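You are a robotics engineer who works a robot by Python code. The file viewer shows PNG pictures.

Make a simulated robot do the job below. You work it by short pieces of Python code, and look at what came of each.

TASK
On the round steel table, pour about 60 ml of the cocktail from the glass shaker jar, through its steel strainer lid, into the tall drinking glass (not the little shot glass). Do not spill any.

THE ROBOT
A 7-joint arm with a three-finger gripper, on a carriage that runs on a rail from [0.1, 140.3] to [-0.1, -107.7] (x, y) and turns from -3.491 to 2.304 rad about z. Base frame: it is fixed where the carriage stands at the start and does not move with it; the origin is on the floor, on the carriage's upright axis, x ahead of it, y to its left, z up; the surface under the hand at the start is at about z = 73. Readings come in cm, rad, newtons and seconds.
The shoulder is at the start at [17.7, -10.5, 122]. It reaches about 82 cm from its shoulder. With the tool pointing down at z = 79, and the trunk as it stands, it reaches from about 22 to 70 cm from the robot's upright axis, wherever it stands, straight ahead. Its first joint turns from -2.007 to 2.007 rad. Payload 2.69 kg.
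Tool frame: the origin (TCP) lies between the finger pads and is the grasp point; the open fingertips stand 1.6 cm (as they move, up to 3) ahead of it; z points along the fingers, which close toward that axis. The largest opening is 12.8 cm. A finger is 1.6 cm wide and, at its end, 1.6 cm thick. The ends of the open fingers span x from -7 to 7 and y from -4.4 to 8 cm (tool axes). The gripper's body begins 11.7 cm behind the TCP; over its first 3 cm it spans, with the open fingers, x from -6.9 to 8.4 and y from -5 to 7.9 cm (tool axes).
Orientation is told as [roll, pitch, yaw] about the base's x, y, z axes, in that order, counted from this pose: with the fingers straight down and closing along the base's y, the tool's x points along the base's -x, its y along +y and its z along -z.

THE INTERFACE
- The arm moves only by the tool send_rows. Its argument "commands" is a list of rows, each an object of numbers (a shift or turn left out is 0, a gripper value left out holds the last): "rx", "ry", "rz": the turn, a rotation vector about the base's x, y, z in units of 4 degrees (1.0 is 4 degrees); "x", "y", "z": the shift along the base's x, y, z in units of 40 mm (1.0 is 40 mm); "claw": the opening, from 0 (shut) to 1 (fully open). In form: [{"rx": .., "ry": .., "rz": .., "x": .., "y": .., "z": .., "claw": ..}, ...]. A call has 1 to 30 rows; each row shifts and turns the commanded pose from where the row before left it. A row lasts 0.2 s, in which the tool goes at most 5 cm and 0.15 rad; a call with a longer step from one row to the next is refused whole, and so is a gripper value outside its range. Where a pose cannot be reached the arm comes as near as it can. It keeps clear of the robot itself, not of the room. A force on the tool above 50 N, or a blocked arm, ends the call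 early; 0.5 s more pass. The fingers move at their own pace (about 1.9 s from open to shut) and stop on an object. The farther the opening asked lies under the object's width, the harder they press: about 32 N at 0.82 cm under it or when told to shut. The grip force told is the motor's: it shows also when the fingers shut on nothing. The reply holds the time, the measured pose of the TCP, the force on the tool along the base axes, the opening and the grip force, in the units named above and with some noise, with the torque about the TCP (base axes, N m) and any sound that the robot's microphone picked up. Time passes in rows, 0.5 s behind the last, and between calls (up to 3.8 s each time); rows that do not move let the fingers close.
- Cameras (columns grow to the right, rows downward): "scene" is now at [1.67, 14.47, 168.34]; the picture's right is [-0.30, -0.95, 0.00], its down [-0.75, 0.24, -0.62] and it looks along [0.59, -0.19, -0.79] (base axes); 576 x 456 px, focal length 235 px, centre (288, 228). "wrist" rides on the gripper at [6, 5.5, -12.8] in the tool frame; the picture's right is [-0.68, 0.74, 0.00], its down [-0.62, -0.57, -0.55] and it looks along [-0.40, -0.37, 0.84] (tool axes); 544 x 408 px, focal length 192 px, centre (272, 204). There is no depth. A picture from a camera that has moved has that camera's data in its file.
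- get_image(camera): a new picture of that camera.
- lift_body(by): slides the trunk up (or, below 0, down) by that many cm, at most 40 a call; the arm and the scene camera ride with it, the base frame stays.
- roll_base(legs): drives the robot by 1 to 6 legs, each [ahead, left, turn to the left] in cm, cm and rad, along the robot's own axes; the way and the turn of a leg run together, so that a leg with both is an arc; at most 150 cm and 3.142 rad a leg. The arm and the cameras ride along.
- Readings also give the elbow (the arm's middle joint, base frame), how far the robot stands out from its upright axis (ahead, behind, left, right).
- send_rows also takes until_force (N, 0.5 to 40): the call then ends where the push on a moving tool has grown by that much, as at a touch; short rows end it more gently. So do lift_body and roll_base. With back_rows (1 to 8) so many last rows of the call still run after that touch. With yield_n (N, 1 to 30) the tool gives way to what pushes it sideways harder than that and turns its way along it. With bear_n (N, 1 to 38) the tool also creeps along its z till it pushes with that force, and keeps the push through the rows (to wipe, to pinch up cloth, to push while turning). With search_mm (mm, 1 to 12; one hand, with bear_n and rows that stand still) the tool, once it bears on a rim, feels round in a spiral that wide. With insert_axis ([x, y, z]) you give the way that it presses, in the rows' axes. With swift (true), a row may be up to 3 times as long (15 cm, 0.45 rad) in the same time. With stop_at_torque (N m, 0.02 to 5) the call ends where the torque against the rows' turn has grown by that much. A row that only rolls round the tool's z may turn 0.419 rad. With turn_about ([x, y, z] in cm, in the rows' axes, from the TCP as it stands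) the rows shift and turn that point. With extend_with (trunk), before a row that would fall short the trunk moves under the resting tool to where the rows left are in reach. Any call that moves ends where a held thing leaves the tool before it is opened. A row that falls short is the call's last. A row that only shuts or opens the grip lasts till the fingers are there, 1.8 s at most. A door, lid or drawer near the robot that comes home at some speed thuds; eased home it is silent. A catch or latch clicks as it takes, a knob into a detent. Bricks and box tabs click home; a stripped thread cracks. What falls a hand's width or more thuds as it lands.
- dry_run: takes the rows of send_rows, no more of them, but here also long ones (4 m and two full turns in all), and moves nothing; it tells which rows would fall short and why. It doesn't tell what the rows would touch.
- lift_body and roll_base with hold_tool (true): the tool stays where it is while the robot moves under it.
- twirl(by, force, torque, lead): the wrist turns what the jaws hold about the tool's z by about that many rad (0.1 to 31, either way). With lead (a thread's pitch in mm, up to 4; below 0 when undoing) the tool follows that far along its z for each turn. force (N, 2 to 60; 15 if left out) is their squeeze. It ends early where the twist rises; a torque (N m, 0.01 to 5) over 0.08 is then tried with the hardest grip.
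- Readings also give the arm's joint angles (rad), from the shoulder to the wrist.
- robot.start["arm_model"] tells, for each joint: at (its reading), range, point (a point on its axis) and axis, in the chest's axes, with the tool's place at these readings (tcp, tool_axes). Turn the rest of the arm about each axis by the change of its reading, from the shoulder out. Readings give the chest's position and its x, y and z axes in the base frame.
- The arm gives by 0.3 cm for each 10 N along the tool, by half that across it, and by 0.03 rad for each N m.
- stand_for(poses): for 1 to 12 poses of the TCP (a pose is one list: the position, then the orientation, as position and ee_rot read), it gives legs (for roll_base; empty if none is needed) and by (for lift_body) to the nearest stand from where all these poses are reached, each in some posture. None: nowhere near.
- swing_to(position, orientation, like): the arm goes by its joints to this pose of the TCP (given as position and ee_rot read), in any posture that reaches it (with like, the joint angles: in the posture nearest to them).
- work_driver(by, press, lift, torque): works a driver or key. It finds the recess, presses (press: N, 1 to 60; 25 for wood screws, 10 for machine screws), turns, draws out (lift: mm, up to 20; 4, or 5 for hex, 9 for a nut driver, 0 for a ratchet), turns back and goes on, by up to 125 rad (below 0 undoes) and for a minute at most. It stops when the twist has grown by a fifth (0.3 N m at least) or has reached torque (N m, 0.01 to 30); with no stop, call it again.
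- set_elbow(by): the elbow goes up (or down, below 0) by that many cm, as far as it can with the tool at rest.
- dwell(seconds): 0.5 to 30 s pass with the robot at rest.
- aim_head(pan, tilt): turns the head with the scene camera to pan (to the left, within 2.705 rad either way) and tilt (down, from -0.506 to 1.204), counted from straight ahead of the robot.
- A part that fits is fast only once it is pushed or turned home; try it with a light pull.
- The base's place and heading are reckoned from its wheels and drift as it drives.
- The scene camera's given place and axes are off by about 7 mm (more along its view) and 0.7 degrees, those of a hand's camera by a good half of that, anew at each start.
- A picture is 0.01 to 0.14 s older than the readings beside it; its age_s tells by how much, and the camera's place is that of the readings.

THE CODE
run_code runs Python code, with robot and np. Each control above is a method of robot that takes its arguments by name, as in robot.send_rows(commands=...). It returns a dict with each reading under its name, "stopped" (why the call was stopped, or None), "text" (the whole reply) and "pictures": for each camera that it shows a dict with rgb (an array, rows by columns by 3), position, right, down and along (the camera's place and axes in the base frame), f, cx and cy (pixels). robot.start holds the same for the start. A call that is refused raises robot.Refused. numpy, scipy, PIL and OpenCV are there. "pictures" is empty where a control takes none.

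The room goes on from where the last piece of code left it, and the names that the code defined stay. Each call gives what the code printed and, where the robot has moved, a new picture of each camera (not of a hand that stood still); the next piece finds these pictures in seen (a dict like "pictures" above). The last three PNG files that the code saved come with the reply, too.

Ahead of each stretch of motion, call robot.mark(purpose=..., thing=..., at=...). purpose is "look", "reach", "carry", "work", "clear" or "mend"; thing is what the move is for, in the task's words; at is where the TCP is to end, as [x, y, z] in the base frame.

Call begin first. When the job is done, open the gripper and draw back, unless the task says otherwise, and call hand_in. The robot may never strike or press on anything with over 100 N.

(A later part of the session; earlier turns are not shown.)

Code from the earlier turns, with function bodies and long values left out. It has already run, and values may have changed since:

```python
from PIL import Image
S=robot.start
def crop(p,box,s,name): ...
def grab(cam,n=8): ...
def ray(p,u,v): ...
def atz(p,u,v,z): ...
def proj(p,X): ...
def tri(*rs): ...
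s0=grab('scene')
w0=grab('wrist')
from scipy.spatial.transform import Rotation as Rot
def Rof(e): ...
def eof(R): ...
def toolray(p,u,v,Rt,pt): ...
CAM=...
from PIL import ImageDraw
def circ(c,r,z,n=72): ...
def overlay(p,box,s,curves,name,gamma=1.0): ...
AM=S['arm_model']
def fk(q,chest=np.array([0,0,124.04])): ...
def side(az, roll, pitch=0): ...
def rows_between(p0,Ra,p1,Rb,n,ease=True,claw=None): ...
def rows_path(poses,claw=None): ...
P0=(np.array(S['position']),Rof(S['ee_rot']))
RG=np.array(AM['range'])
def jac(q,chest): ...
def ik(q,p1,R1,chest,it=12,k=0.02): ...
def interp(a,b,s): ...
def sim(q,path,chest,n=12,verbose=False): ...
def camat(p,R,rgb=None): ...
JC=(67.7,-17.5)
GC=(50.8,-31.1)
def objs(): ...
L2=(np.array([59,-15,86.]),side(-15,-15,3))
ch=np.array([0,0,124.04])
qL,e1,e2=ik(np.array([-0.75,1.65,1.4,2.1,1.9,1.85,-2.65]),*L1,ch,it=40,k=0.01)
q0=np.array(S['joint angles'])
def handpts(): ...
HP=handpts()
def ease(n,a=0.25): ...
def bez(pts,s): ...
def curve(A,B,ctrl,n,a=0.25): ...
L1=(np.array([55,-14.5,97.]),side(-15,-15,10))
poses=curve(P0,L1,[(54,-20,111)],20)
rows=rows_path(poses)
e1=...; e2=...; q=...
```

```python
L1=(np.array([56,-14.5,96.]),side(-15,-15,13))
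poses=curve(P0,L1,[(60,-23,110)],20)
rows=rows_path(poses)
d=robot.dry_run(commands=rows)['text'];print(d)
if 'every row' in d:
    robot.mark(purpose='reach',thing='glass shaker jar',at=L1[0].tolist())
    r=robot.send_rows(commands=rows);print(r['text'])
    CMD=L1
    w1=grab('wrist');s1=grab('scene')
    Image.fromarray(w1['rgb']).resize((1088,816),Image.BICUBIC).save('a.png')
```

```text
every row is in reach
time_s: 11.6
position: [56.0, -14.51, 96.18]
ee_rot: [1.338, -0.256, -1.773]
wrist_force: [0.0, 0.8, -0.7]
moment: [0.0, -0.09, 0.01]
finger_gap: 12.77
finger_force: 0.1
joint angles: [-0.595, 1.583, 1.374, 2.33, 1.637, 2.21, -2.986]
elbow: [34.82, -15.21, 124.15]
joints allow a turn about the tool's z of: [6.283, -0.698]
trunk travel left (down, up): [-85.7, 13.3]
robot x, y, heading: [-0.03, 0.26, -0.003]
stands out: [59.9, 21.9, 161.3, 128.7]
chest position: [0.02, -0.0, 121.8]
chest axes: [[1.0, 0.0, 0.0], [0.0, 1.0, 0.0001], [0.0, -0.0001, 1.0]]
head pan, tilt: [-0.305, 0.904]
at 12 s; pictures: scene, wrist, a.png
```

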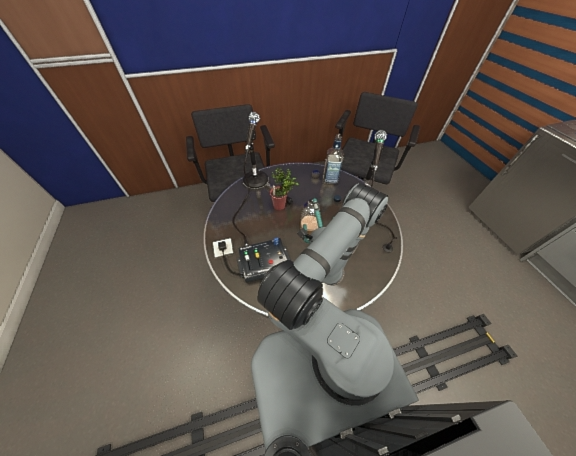

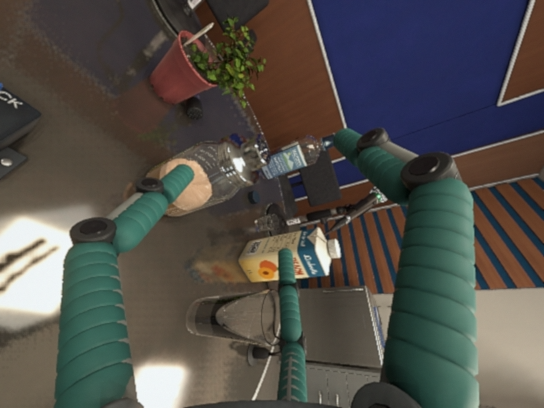

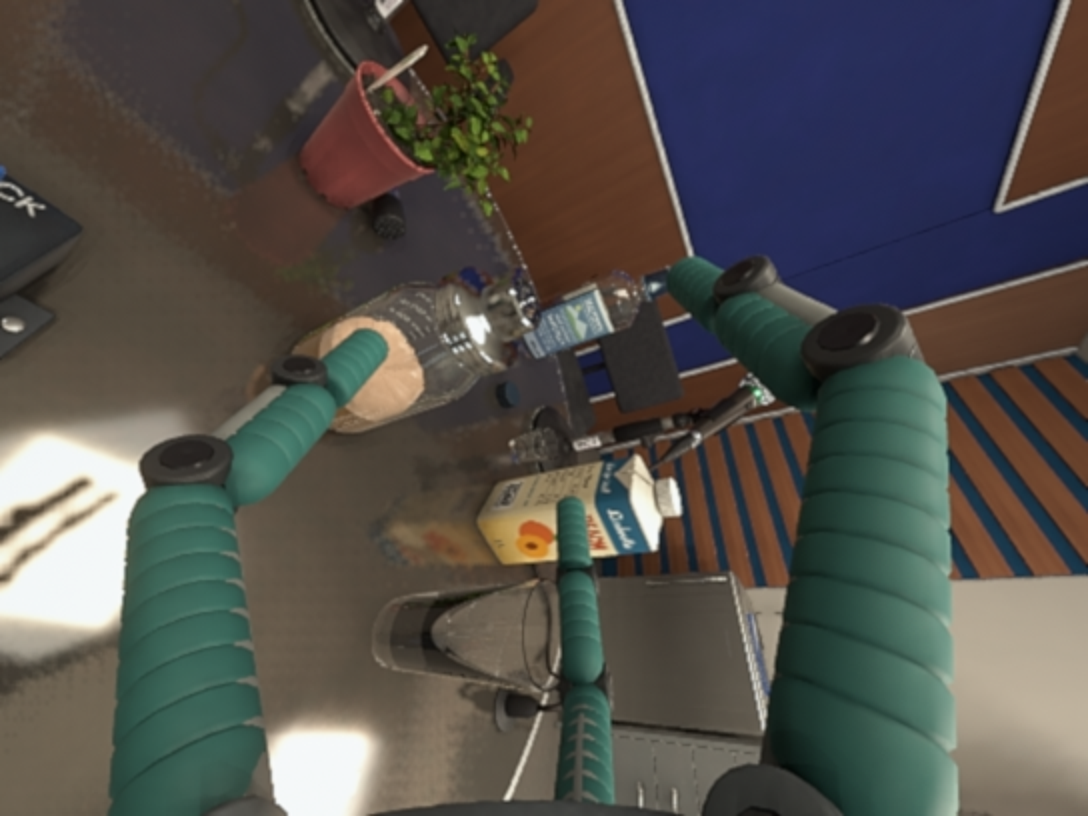

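```python
import cv2
def rect(p,c,name,hw=8,z0=69,z1=97,s=36,curves=(),gamma=0.75,grid=True):
    o=np.array(p['position']);d=np.r_[np.array(c[:2])-o[:2],0];d/=np.linalg.norm(d);h=np.array([d[1],-d[0],0])
    us=np.arange(-hw,hw,1/s);zs=np.arange(z1,z0,-1/s)
    U,Z=np.meshgrid(us,zs);X=np.r_[c[:2],0]+U[...,None]*h+Z[...,None]*np.array([0,0,1.])
    uv=proj(p,X).astype(np.float32)-0.5
    a=cv2.remap(p['rgb'],uv[...,0],uv[...,1],cv2.INTER_CUBIC)
    a=(255*(a/255.)**gamma).astype(np.uint8);im=Image.fromarray(a);D=ImageDraw.Draw(im)
    if grid:
        for z in range(int(z0)+1,int(z1)):
            y=(z1-z)*s;D.line([(0,y),(12,y)],fill='white');D.text((14,y-5),str(z),fill='white')
        for u in range(-int(hw)+1,int(hw)):
            x=(u+hw)*s;D.line([(x,0),(x,12)],fill='white');D.text((x-3,14),str(u),fill='white')
    C0=np.r_[c[:2],0]
    for C,col in curves:
        t=((C0-o)@d)/((C-o)@d);Y=o+(C-o)*t[:,None]
        D.line([(((y-C0)@h+hw)*s,(z1-y[2])*s) for y in Y],fill=col,width=1)
    if name: im.save(name)
    return im
print(w1['position'])
rect(w1,JC,'a.png');rect(w1,GC,'b.png',hw=6,z0=67,z1=92,s=40)
```

```text
[ 46.64  -4.57 102.63]
at 12 s; pictures: a.png, b.png
```

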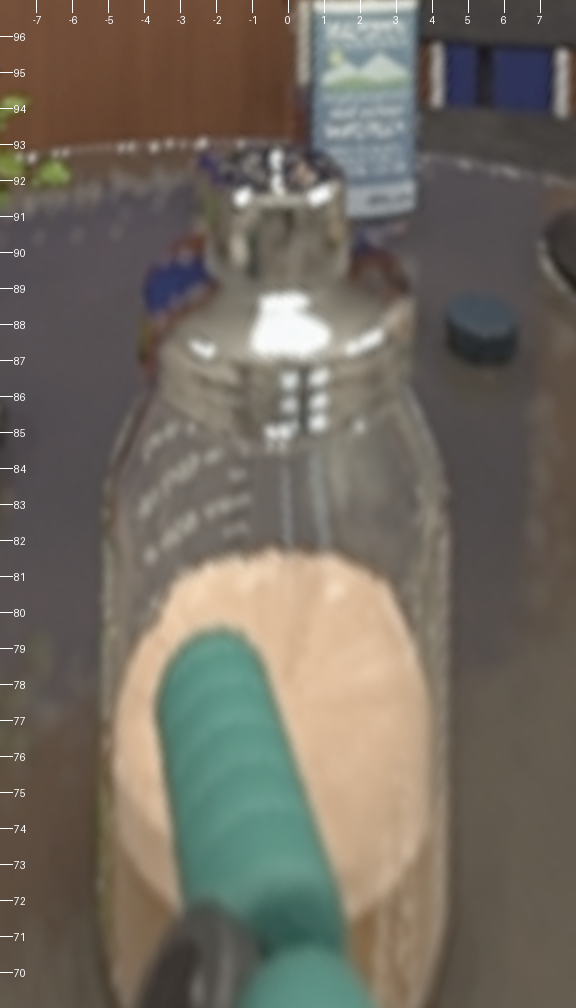

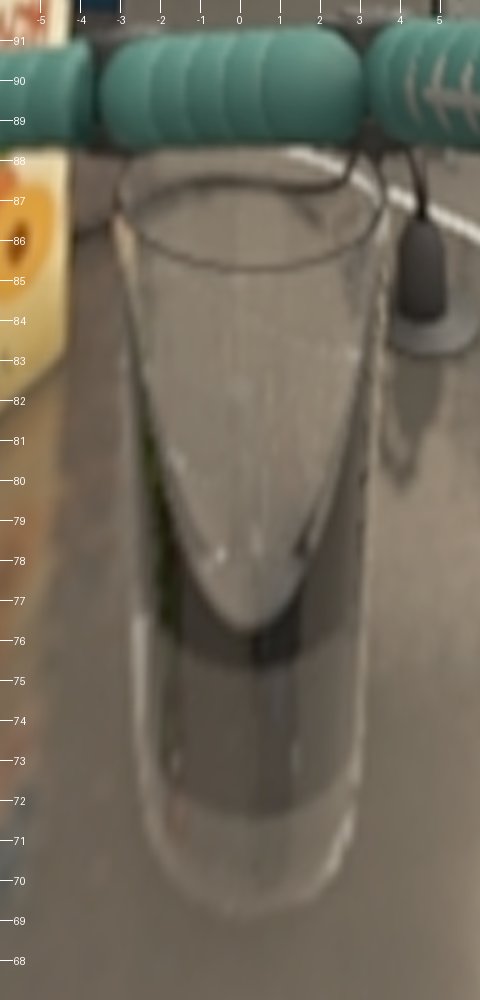

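```python
def capsule_outline(p,A,B,r):
    # silhouette of a capsule as hull of projected spheres
    from scipy.spatial import ConvexHull
    g=np.random.default_rng(0).normal(size=(3000,3));g/=np.linalg.norm(g,axis=1)[:,None]
    uv=proj(p,np.r_[A+r*g,B+r*g]);h=ConvexHull(uv);return uv[np.r_[h.vertices,h.vertices[0]]]
def fingerfig(cam,img,name,r=7.185):
    tiles=[]
    for a,box in ((90,(322,115,392,185)),(-30,(140,150,210,220)),(210,(252,235,322,305))):
        e=np.array([np.cos(np.radians(a)),np.sin(np.radians(a)),0])
        uv=capsule_outline(cam,e*r+[0,0,0.8],e*r+[0,0,-1.5],0.8)
        im=Image.fromarray(img).crop(box).resize((490,490),Image.BICUBIC);D=ImageDraw.Draw(im)
        D.line([tuple(x) for x in (uv-box[:2])*7],fill='red');tiles.append(np.array(im))
    Image.fromarray(np.hstack(tiles)).save(name)
fingerfig(CAM,w0['rgb'],'a.png');fingerfig(CAM,w1['rgb'],'b.png')
```

```text
at 12 s; pictures: a.png, b.png
```

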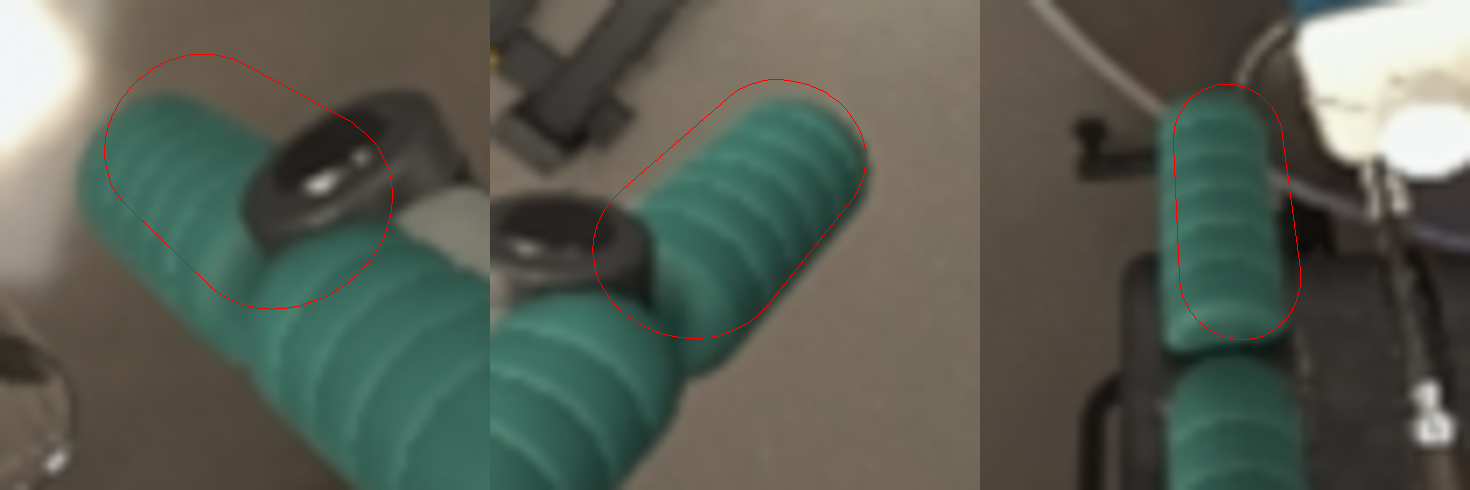

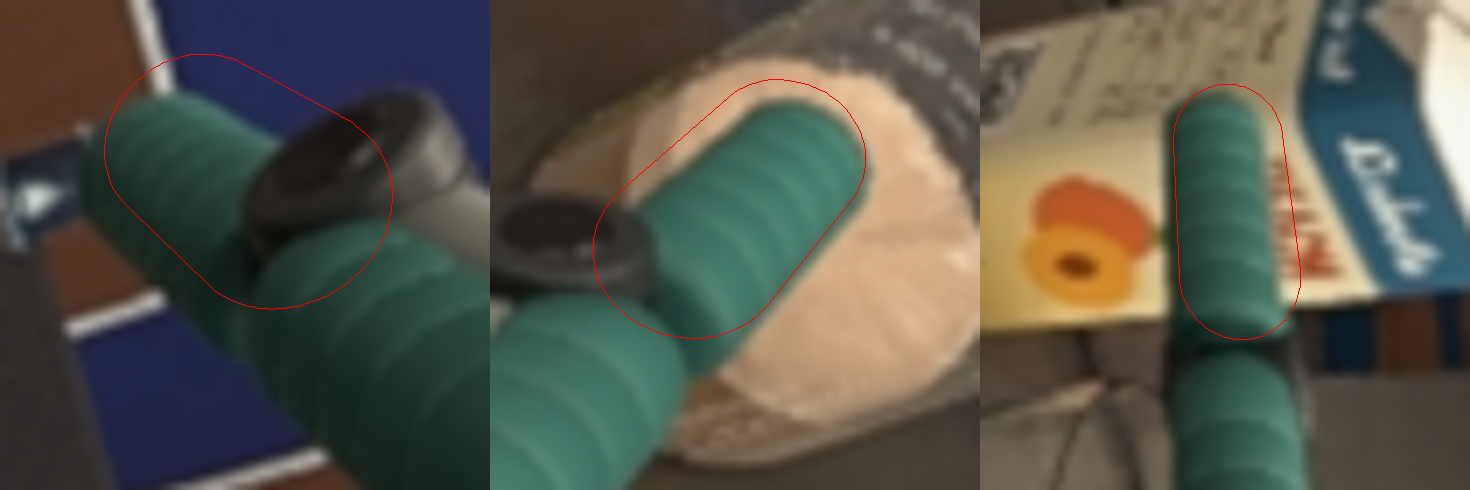

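```python
from scipy.optimize import least_squares
from scipy.ndimage import map_coordinates
def tiles(img,boxes,s,name,pts=None,gamma=0.8):
    T=[]
    for box in boxes:
        im=Image.fromarray((255*(img/255.)**gamma).astype(np.uint8)).crop(box);im=im.resize((im.width*s,im.height*s),Image.BICUBIC);D=ImageDraw.Draw(im)
        if pts is not None:
            for u,v in pts:
                x,y=(u-box[0])*s,(v-box[1])*s;D.ellipse([x-1.5,y-1.5,x+1.5,y+1.5],fill='red')
        T.append(np.array(im))
    Image.fromarray(np.hstack(T)).save(name)
def green_edge(img,c,angs,rmax):
    f=img.astype(float);g=f[...,1]-f[...,0];out=[]
    for a in np.radians(angs):
        t=np.arange(2,rmax,0.1);u=c[0]+t*np.cos(a);v=c[1]+t*np.sin(a)
        y=map_coordinates(g,[v-0.5,u-0.5],order=3);dy=np.gradient(y);i=dy.argmin()
        out.append((u[i],v[i]))
    return np.array(out)
FE={90:np.r_[green_edge(w0['rgb'],(345,140),np.arange(110,310,15),17),green_edge(w0['rgb'],(351,146),[135],17),green_edge(w0['rgb'],(356,151),[135],18),green_edge(w0['rgb'],(350,143),[305],17)],
    -30:np.r_[green_edge(w0['rgb'],(183,175),np.arange(-135,50,15),15),green_edge(w0['rgb'],(177,181),[-135,45],15),green_edge(w0['rgb'],(172,186),[45],15)],
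    210:np.r_[green_edge(w0['rgb'],(285,256),np.arange(-180,1,15),12),green_edge(w0['rgb'],(285.5,263),[180,0],12),green_edge(w0['rgb'],(286,270),[180,0],12),green_edge(w0['rgb'],(286.5,277),[180,0],12)]}
tiles(w0['rgb'],[(322,115,392,185),(140,150,210,220),(252,235,322,305)],7,'a.png',np.vstack(list(FE.values())))
tiles(w0['rgb'],[(350,115,470,205),(55,165,175,255)],6,'b.png')
```

```text
at 12 s; pictures: a.png, b.png
```

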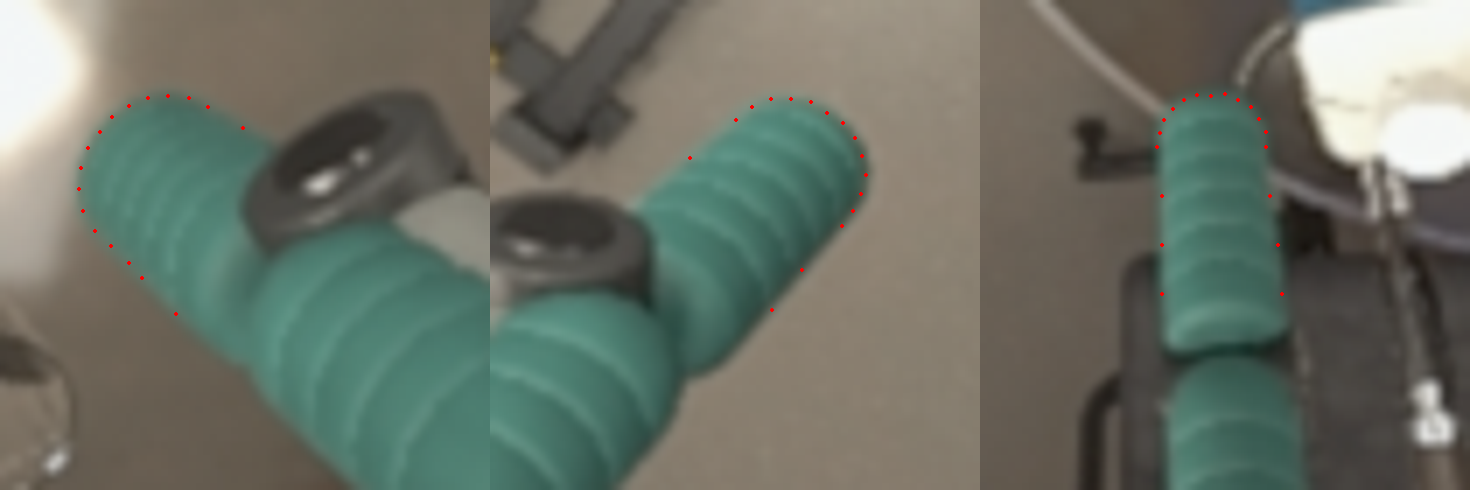

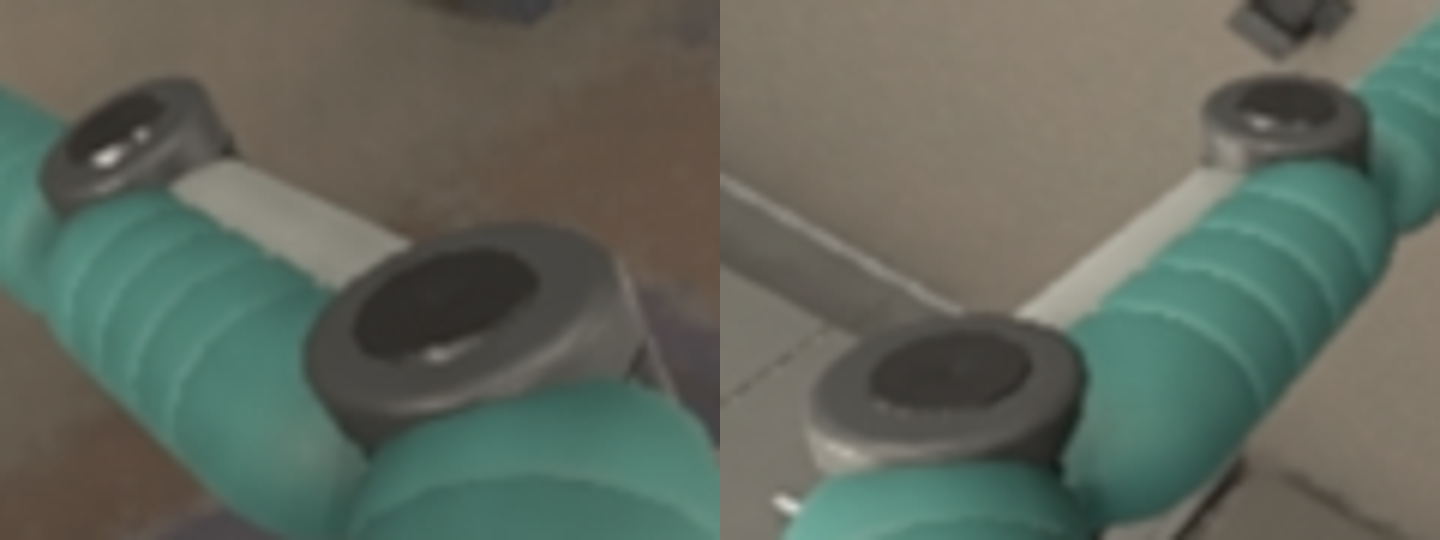

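```python
def camadj(x):
    Rr=Rot.from_rotvec(np.radians(x[3:6])).as_matrix();c=dict(CAM);c['position']=CAM['position']+x[:3]
    for k in('right','down','along'):c[k]=Rr@CAM[k]
    return c
def er(a):a=np.radians(a);return np.array([np.cos(a),np.sin(a),0]),np.array([-np.sin(a),np.cos(a),0])
def segdist(o,d,A,B):
    t=np.linspace(0,1,400)[:,None];P=A+(B-A)*t;v=P-o;dist=np.linalg.norm(np.cross(v,d),axis=1);i=dist.argmin();return dist[i],v[i]@d
DISC={(90,0):(369.3,136.3),(90,1):(423.3,164.7),(-30,0):(149.7,182.2),(-30,1):(93.7,226.3)}
def fres(x,y):
    c=camadj(x);r0,r1,rho,zt=y[:4];res=[]
    for a,E in FE.items():
        e,t=er(a);A=e*r0+[0,0,zt-rho];B=e*r1+[0,0,-2.0]
        for u,v in E:
            o,d=ray(c,u,v);dd,L=segdist(o,d,A,B);res.append((dd-rho)/L*192/0.8)
    for (a,k),uv in DISC.items():
        e,t=er(a);r,w,z=y[4+3*k:7+3*k];X=e*r+t*w*(-1 if a==90 else 1)+[0,0,z];res+=list((proj(c,X)-uv)/0.5)
    res+=[(r0-7.185)/0.08,(zt-1.6)/0.2]
    return res
def prior(x):return list(x[:3]/0.3)+list(x[3:6]/0.3)
y0=np.array([7.185,7.185,0.8,1.6,7.3,1,-2.3,7.3,1.2,-7])
f=least_squares(lambda z:np.array(fres(z[:6],z[6:])+prior(z[:6])),np.r_[np.zeros(6),y0],diff_step=1e-3,x_scale=0.1)
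print(f.x.round(2),np.sqrt(np.mean(f.fun**2)));print(np.sqrt(np.diag(np.linalg.inv(f.jac.T@f.jac))).round(2));print(f.fun.round(1))
XC=f.x[:6];YF=f.x[6:];CAM2=camadj(XC)
fingerfig(CAM2,w0['rgb'],'a.png')
```

```text
[ 0.12  0.3  -0.12  0.03  0.18 -0.38  7.14  7.18  0.78  1.65  7.88  0.81
 -2.47  7.96  0.85 -6.69] 0.31917253779975346
[0.09 0.09 0.2  0.24 0.23 0.12 0.07 0.09 0.02 0.17 0.09 0.09 0.22 0.1
 0.09 0.19]
[-0.2 -0.2  0.1  0.2  0.1  0.1  0.  -0.2  0.1  0.  -0.  -0.1 -0.2 -0.4
 -0.1  0.  -0.4 -0.3 -0.   0.3  0.3  0.4 -0.1  0.2  0.1 -0.1  0.  -0.2
 -0.1  0.  -0.2 -0.3  0.   0.4  0.2  0.3 -0.1 -0.1 -0.2 -0.7  0.  -0.2
  0.4  0.3  0.6  0.2 -0.1 -0.1  0.1  0.4  0.4  0.  -0.  -0.2 -0.  -0.1
  0.   0.2  0.   0.1 -0.5  0.3  0.4  1.  -0.4  0.1  0.6 -1.3]
at 12 s; pictures: a.png
```

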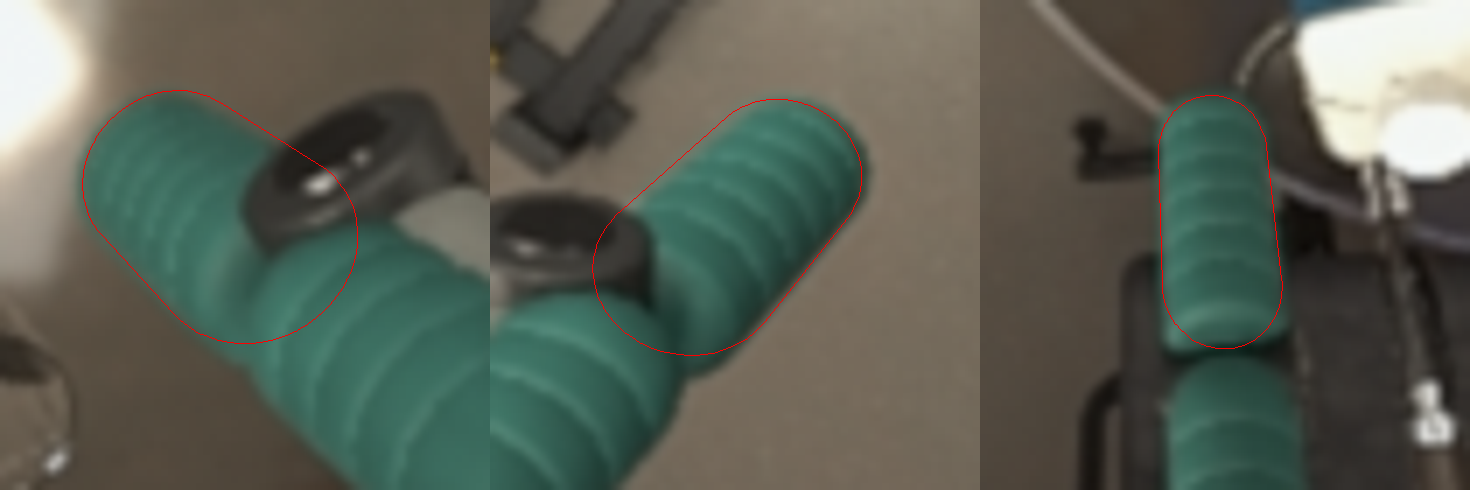

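```python
def pose(r): return np.array(r['position']),Rof(r['ee_rot'])
p1,R1=pose(r)
print(R1.T@(w1['position']-p1),R1.T@w1['right'],R1.T@w1['along'])
r2=robot.dwell(seconds=0.5);p1b,R1b=pose(r2);print(p1b,r2['ee_rot'],R1b.T@(w1['position']-p1b),R1b.T@w1['along'])
def toolpose_from_cam(p):
    Mc=np.c_[CAM['right'],CAM['down'],CAM['along']];Mw=np.c_[p['right'],p['down'],p['along']]
    R=Rot.from_matrix(Mw@Mc.T).as_matrix();return np.array(p['position'])-R@CAMNOM,R
CAMNOM=np.array([5.96,5.54,-12.89])
def fix(p,C=None):
    C=C or CAM2;t,R=toolpose_from_cam(p);c=dict(p);c['position']=t+R@C['position']
    for k in('right','down','along'):c[k]=R@C[k]
    return c
print(toolpose_from_cam(w1)[0])
tiles(w0['rgb'],[(285,175,405,295)],8,'a.png');tiles(w1['rgb'],[(230,120,360,300)],6,'b.png')
```

```text
[  5.96842825   5.43160559 -12.76288466] [-0.67601155  0.7368873   0.0014238 ] [-0.40325117 -0.37157864  0.83625395]
[ 56.04 -14.52  96.2 ] [1.338, -0.256, -1.773] [  5.97519817   5.40371042 -12.79860619] [-0.40325117 -0.37157864  0.83625395]
[ 56.08130966 -14.55772399  96.03664414]
at 12 s; pictures: scene, wrist, a.png, b.png
```

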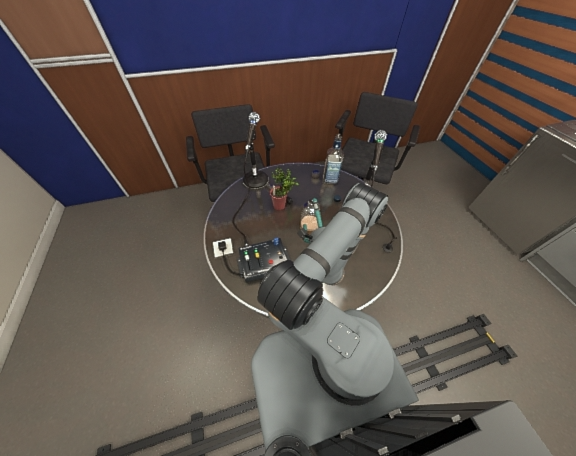

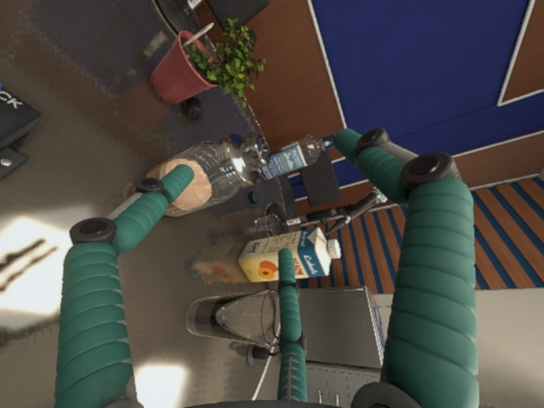

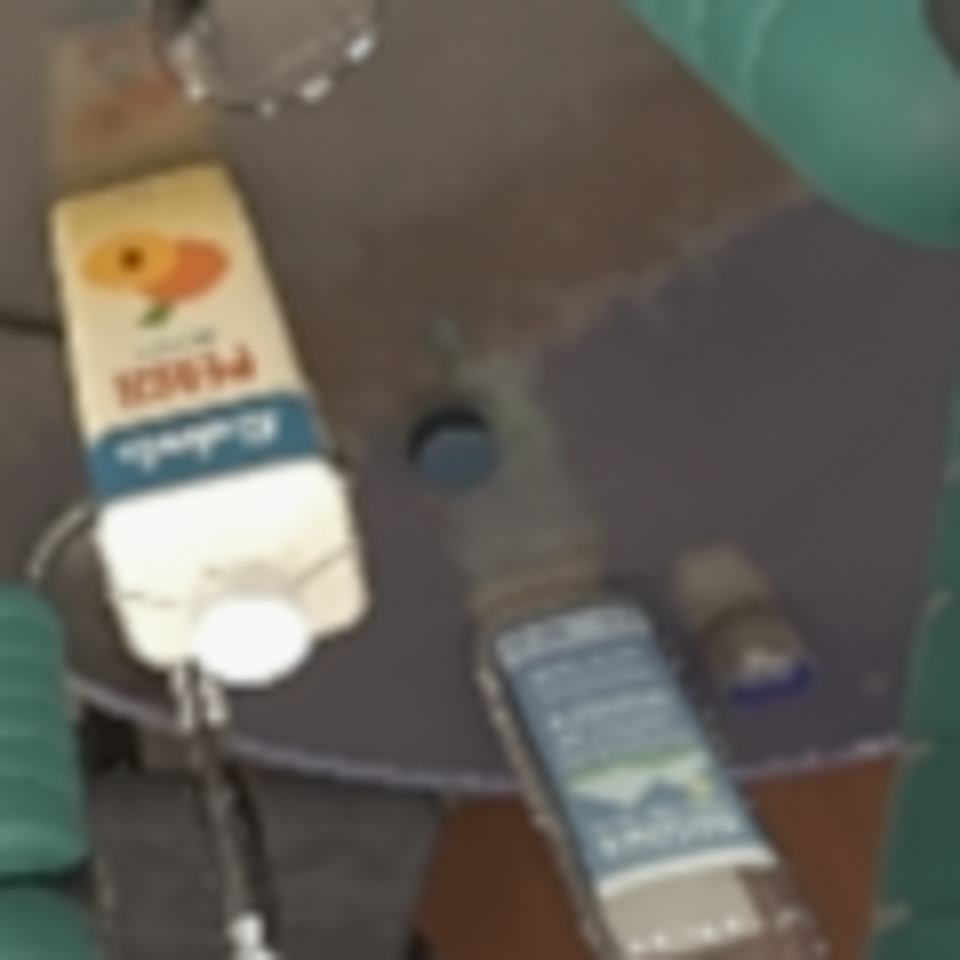

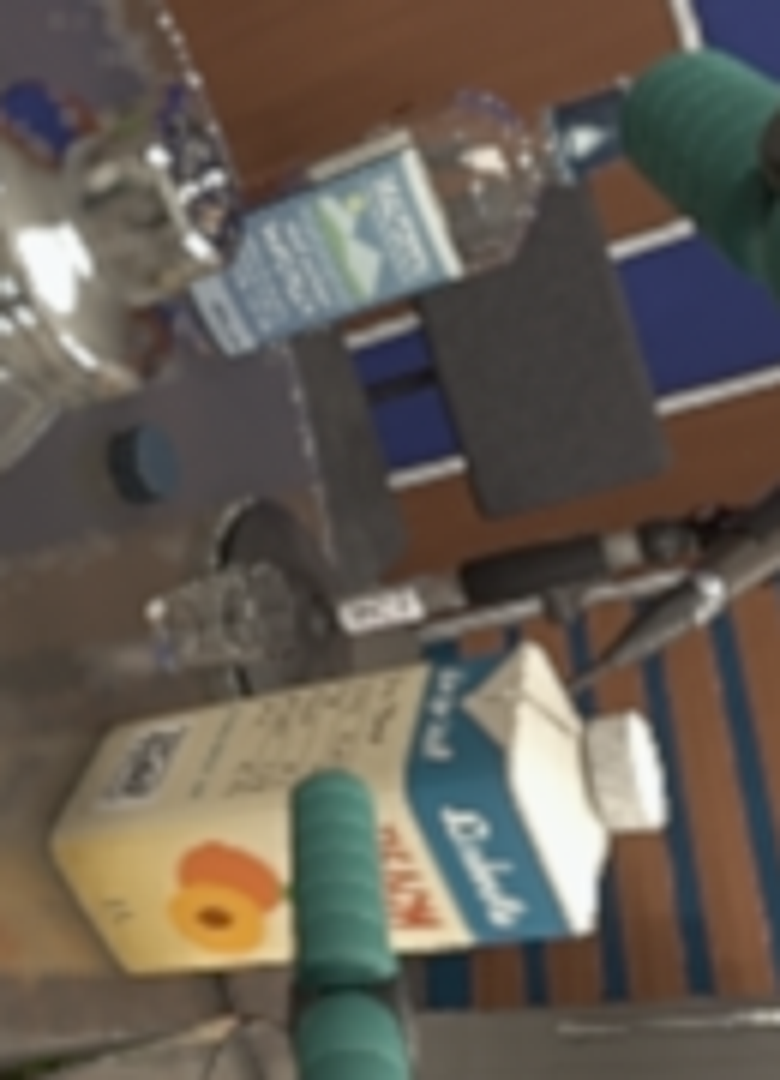

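```python
CAMNOM=np.array([5.98,5.48,-12.83])
FT={'pit':{0:(301.5,207.4),1:(265.5,272.8)},'bluecap':{0:(342,232.25),1:(256.2,197.2)},'ccap':{0:(316.5,255),1:(337.5,248.3)},'sun':{0:(372.9,273.6),1:(289.2,153.8)},
'cbl':{0:(312.5,195.6),1:(238.7,260.8)},'cbr':{0:(291.6,200.4),1:(250.8,282.2)},'lbr':{0:(347.1,254.4),1:(268.3,179.5)},'ltr':{0:(360.4,287.1),1:(307,165.3)}}
W={0:w0,1:w1}
def featres(x,show=False):
    C=camadj(x);cs={k:fix(p,C) for k,p in W.items()};res=[]
    for n,o in FT.items():
        X,e=tri(*[ray(cs[k],*uv) for k,uv in o.items()])
        rr=[(proj(cs[k],X)-uv) for k,uv in o.items()]
        if show:print(n,X.round(2),np.round(rr,1).tolist())
        res+=list(np.ravel(rr)/0.5)
    return res
featres(np.zeros(6),True);print();featres(XC,True)
f=least_squares(lambda z:np.array(fres(z[:6],z[6:])+prior(z[:6])+featres(z[:6])),np.r_[XC,YF],diff_step=1e-3,x_scale=0.1)
print(f.x.round(2));XC=f.x[:6];YF=f.x[6:];CAM2=camadj(XC);featres(XC,True)
W1=fix(w1);W0=fix(w0)
# rim of glass and neck of jar
print('glass rim from w0 centre',[atz(W0,318.4,175.4,z).round(2) for z in (86.5,87,87.5)])
print('jar neck top',tri(ray(W1,230+197/6,120+175/6),ray(s0,311.6,205.3)))
```

```text
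pit [ 61.29 -42.6   77.94] [[-0.5, -0.7], [0.7, -1.1]]
bluecap [ 83.32 -39.64  73.96] [[-0.4, -0.4], [0.4, -0.6]]
ccap [ 65.06 -43.46  94.85] [[-0.9, -1.0], [0.8, -1.3]]
sun [ 97.3  -39.24  84.91] [[-0.6, -0.4], [0.4, -0.7]]
cbl [ 63.31 -38.54  72.67] [[-0.4, -0.6], [0.6, -0.9]]
cbr [ 60.3  -45.23  72.05] [[-0.4, -0.6], [0.6, -0.9]]
lbr [ 95.03 -44.45  74.2 ] [[-0.4, -0.4], [0.3, -0.5]]
ltr [ 95.58 -44.82  88.65] [[-0.5, -0.4], [0.3, -0.5]]

pit [ 61.   -41.96  78.58] [[-0.1, -0.2], [0.1, -0.2]]
bluecap [ 82.55 -38.79  74.76] [[-0.1, -0.1], [0.1, -0.1]]
ccap [ 64.82 -42.77  95.25] [[-0.3, -0.4], [0.3, -0.5]]
sun [ 96.33 -38.29  85.49] [[-0.3, -0.2], [0.2, -0.3]]
cbl [ 62.94 -37.93  73.4 ] [[-0.0, -0.0], [0.0, -0.1]]
cbr [ 60.01 -44.57  72.79] [[-0.0, -0.1], [0.1, -0.1]]
lbr [ 94.03 -43.43  75.02] [[-0.1, -0.1], [0.1, -0.1]]
ltr [ 94.75 -43.81  89.15] [[-0.1, -0.1], [0.1, -0.1]]
[ 0.1   0.31 -0.06  0.06  0.24 -0.36  7.14  7.18  0.78  1.71  7.88  0.8
 -2.4   7.97  0.83 -6.62]
pit [ 61.04 -42.01  78.48] [[-0.0, -0.0], [0.0, -0.0]]
bluecap [ 82.62 -38.84  74.63] [[0.1, 0.1], [-0.0, 0.1]]
ccap [ 64.86 -42.8   95.18] [[-0.2, -0.2], [0.2, -0.3]]
sun [ 96.4  -38.32  85.37] [[-0.1, -0.1], [0.1, -0.1]]
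cbl [ 62.98 -37.98  73.28] [[0.1, 0.1], [-0.1, 0.1]]
cbr [ 60.05 -44.64  72.67] [[0.1, 0.1], [-0.1, 0.1]]
lbr [ 94.13 -43.49  74.87] [[0.0, 0.0], [-0.0, 0.0]]
ltr [ 94.82 -43.85  89.04] [[0.0, 0.0], [-0.0, 0.0]]
glass rim from w0 centre [array([ 51.35, -30.7 ,  86.5 ]), array([ 51.09, -30.64,  87.  ]), array([ 50.84, -30.58,  87.5 ])]
jar neck top (array([ 68.10535985, -17.15026366,  92.38609038]), [0.33500340118760075, 0.3350034011876095])
at 12 s; pictures: none, as the robot has not moved
```

```python
print('glass rim',tri(ray(W0,318.4,175.4),ray(W1,271,313.5)))
JC=(68.0,-17.2);GC=(51.1,-30.65)
jar=[(4.4,73),(4.75,74),(4.45,77),(4.75,83.5),(3.75,86.8),(3.75,88.8),(2.0,89.8),(2.0,92.3)]
rect(W1,JC,'a.png',z0=63,z1=95,s=32,curves=[(circ(JC,a,z),'red') for a,z in jar])
rect(W1,GC,'b.png',hw=6,z0=67,z1=92,s=40,curves=[(circ(GC,a,z),'red') for a,z in [(2.7,73),(3.35,87.1)]])
overlay(W0,(290,135,345,200),14,[(circ(GC,a,z),'red') for a,z in [(2.7,73),(3.35,87.1)]],'c.png')
```

```text
glass rim (array([ 50.9038513 , -30.59313972,  87.44495723]), [0.03333372838177218, 0.03333372838176726])
at 12 s; pictures: a.png, b.png, c.png
```

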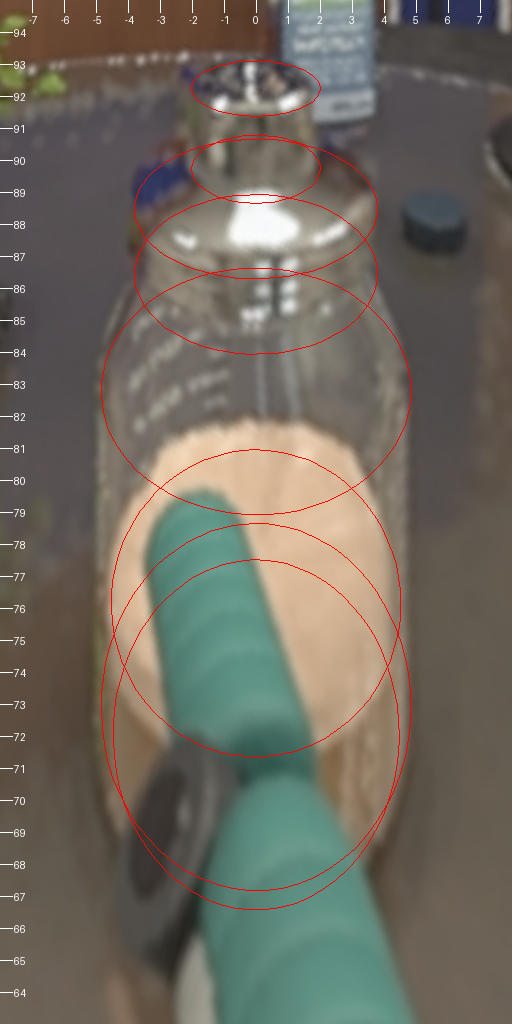

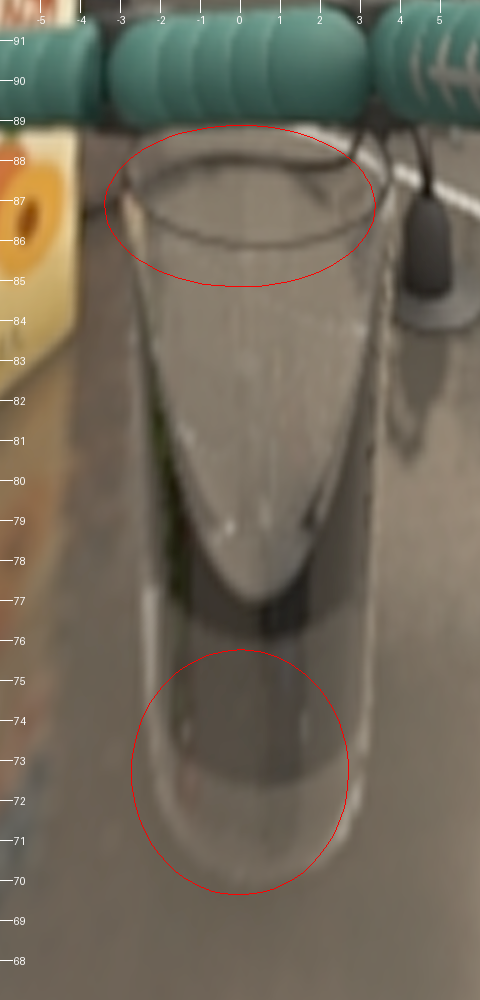

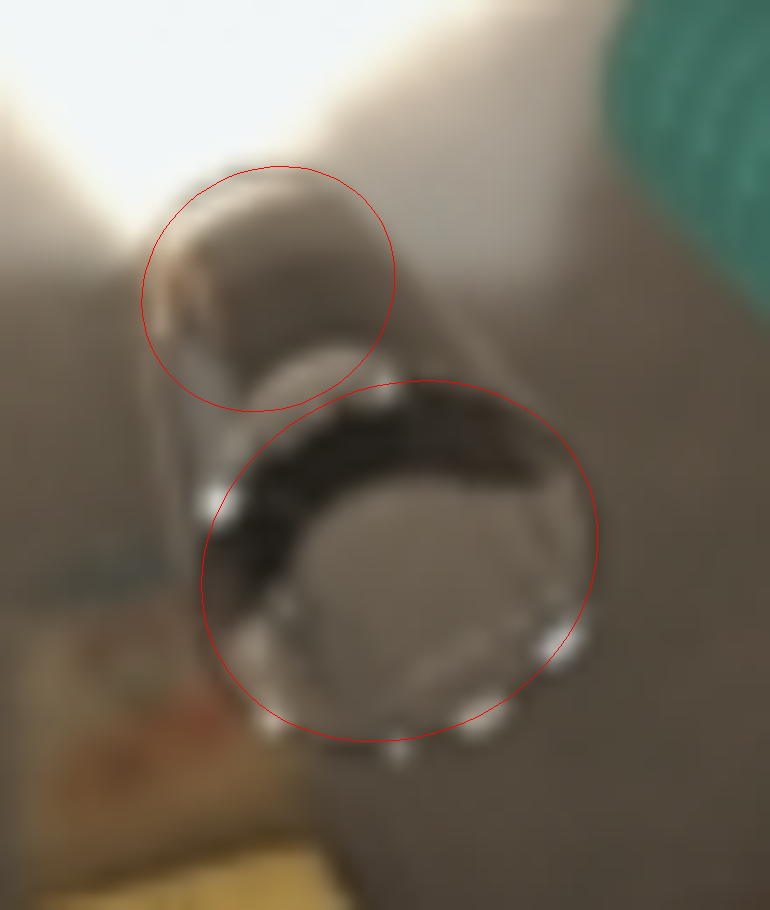

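```python
JC=(68.1,-17.1);GC=(50.62,-30.57);GZ=88.0
AZ=-15;fw=np.array([np.cos(np.radians(AZ)),np.sin(np.radians(AZ)),0]);lf=np.array([-fw[1],fw[0],0])
L2=(np.r_[JC,84.8]-5.5*fw+1.1*lf,side(AZ,-16,0))
poses=curve(CMD,L2,[(59,-13.8,86)],11,a=0.35)
rows=rows_path(poses);d=robot.dry_run(commands=rows)['text'];print(d)
if 'every row' in d:
    robot.mark(purpose='reach',thing='glass shaker jar',at=L2[0].round(1).tolist())
    r=robot.send_rows(commands=rows);print(r['text']);CMD=L2;print(L2[0],eof(L2[1]))
    w2=grab('wrist');W2=fix(w2)
    jar=[(4.4,73),(4.75,74),(4.45,77.6),(4.75,83.5),(3.75,87.2),(3.75,89.2),(2.0,90.1),(2.0,92.6)]
    rect(W2,JC,'a.png',z0=68,z1=96,s=36)
    rect(W2,JC,'b.png',z0=68,z1=96,s=36,curves=[(circ(JC,a,z),'red') for a,z in jar])
```

```text
every row is in reach
time_s: 14.4
position: [63.26, -14.36, 84.79]
ee_rot: [1.573, -0.276, -1.838]
wrist_force: [-0.1, -0.6, -0.9]
moment: [-0.01, -0.03, -0.01]
finger_gap: 12.77
finger_force: 0.0
joint angles: [-0.675, 1.429, 1.937, 1.391, 1.892, 2.161, -2.688]
elbow: [36.9, -7.72, 108.34]
joints allow a turn about the tool's z of: [6.109, -1.222]
trunk travel left (down, up): [-84.4, 14.6]
robot x, y, heading: [-0.03, 0.26, -0.003]
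stands out: [66.4, 21.9, 161.3, 128.7]
chest position: [0.01, 0.03, 121.78]
chest axes: [[1.0, 0.0, 0.0001], [0.0, 1.0, -0.0002], [-0.0001, 0.0002, 1.0]]
head pan, tilt: [-0.305, 0.904]
[ 63.07210891 -14.61397684  84.8       ] [ 1.57079633 -0.27925268 -1.83259571]
at 14 s; pictures: scene, wrist, a.png, b.png
```

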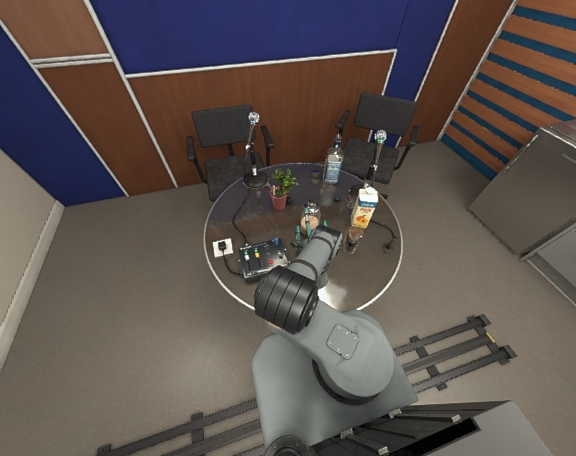

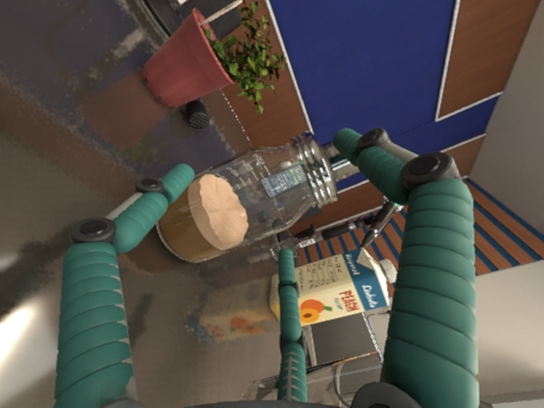

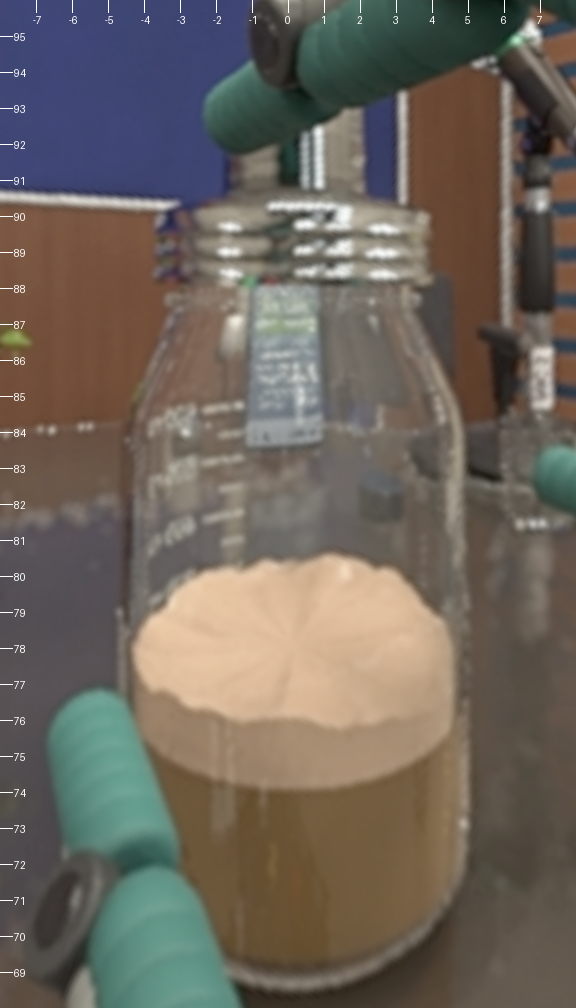

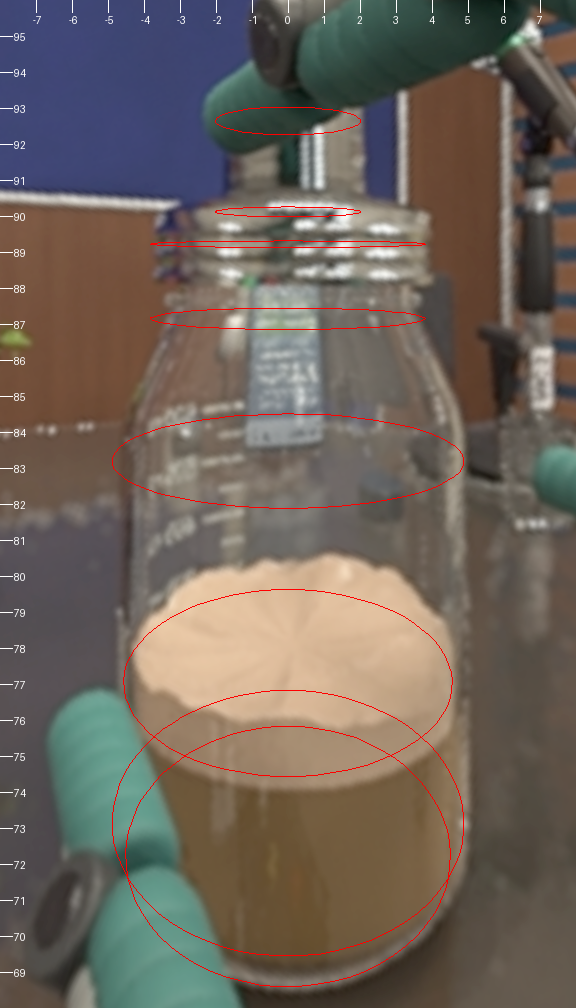

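```python
r=robot.dwell(seconds=0.5);print(r['position'],r['ee_rot'],toolpose_from_cam(w2)[0],eof(toolpose_from_cam(w2)[1]))
w2=grab('wrist',12);W2=fix(w2);W[2]=w2;print(toolpose_from_cam(w2)[0])
rect(W1,JC,'a.png',hw=6,z0=76,z1=95,s=54,gamma=0.8)
rect(W2,JC,'b.png',hw=6,z0=76,z1=95,s=54,gamma=0.8)
tiles(w2['rgb'],[(255,150,405,335)],6,'c.png')
```

```text
[63.24, -14.41, 84.79] [1.572, -0.277, -1.838] [ 63.3100454  -14.58391691  84.85109474] [ 1.57381201 -0.27694473 -1.83886279]
[ 63.29911939 -14.55669438  84.61867368]
at 15 s; pictures: scene, wrist, a.png, b.png, c.png
```

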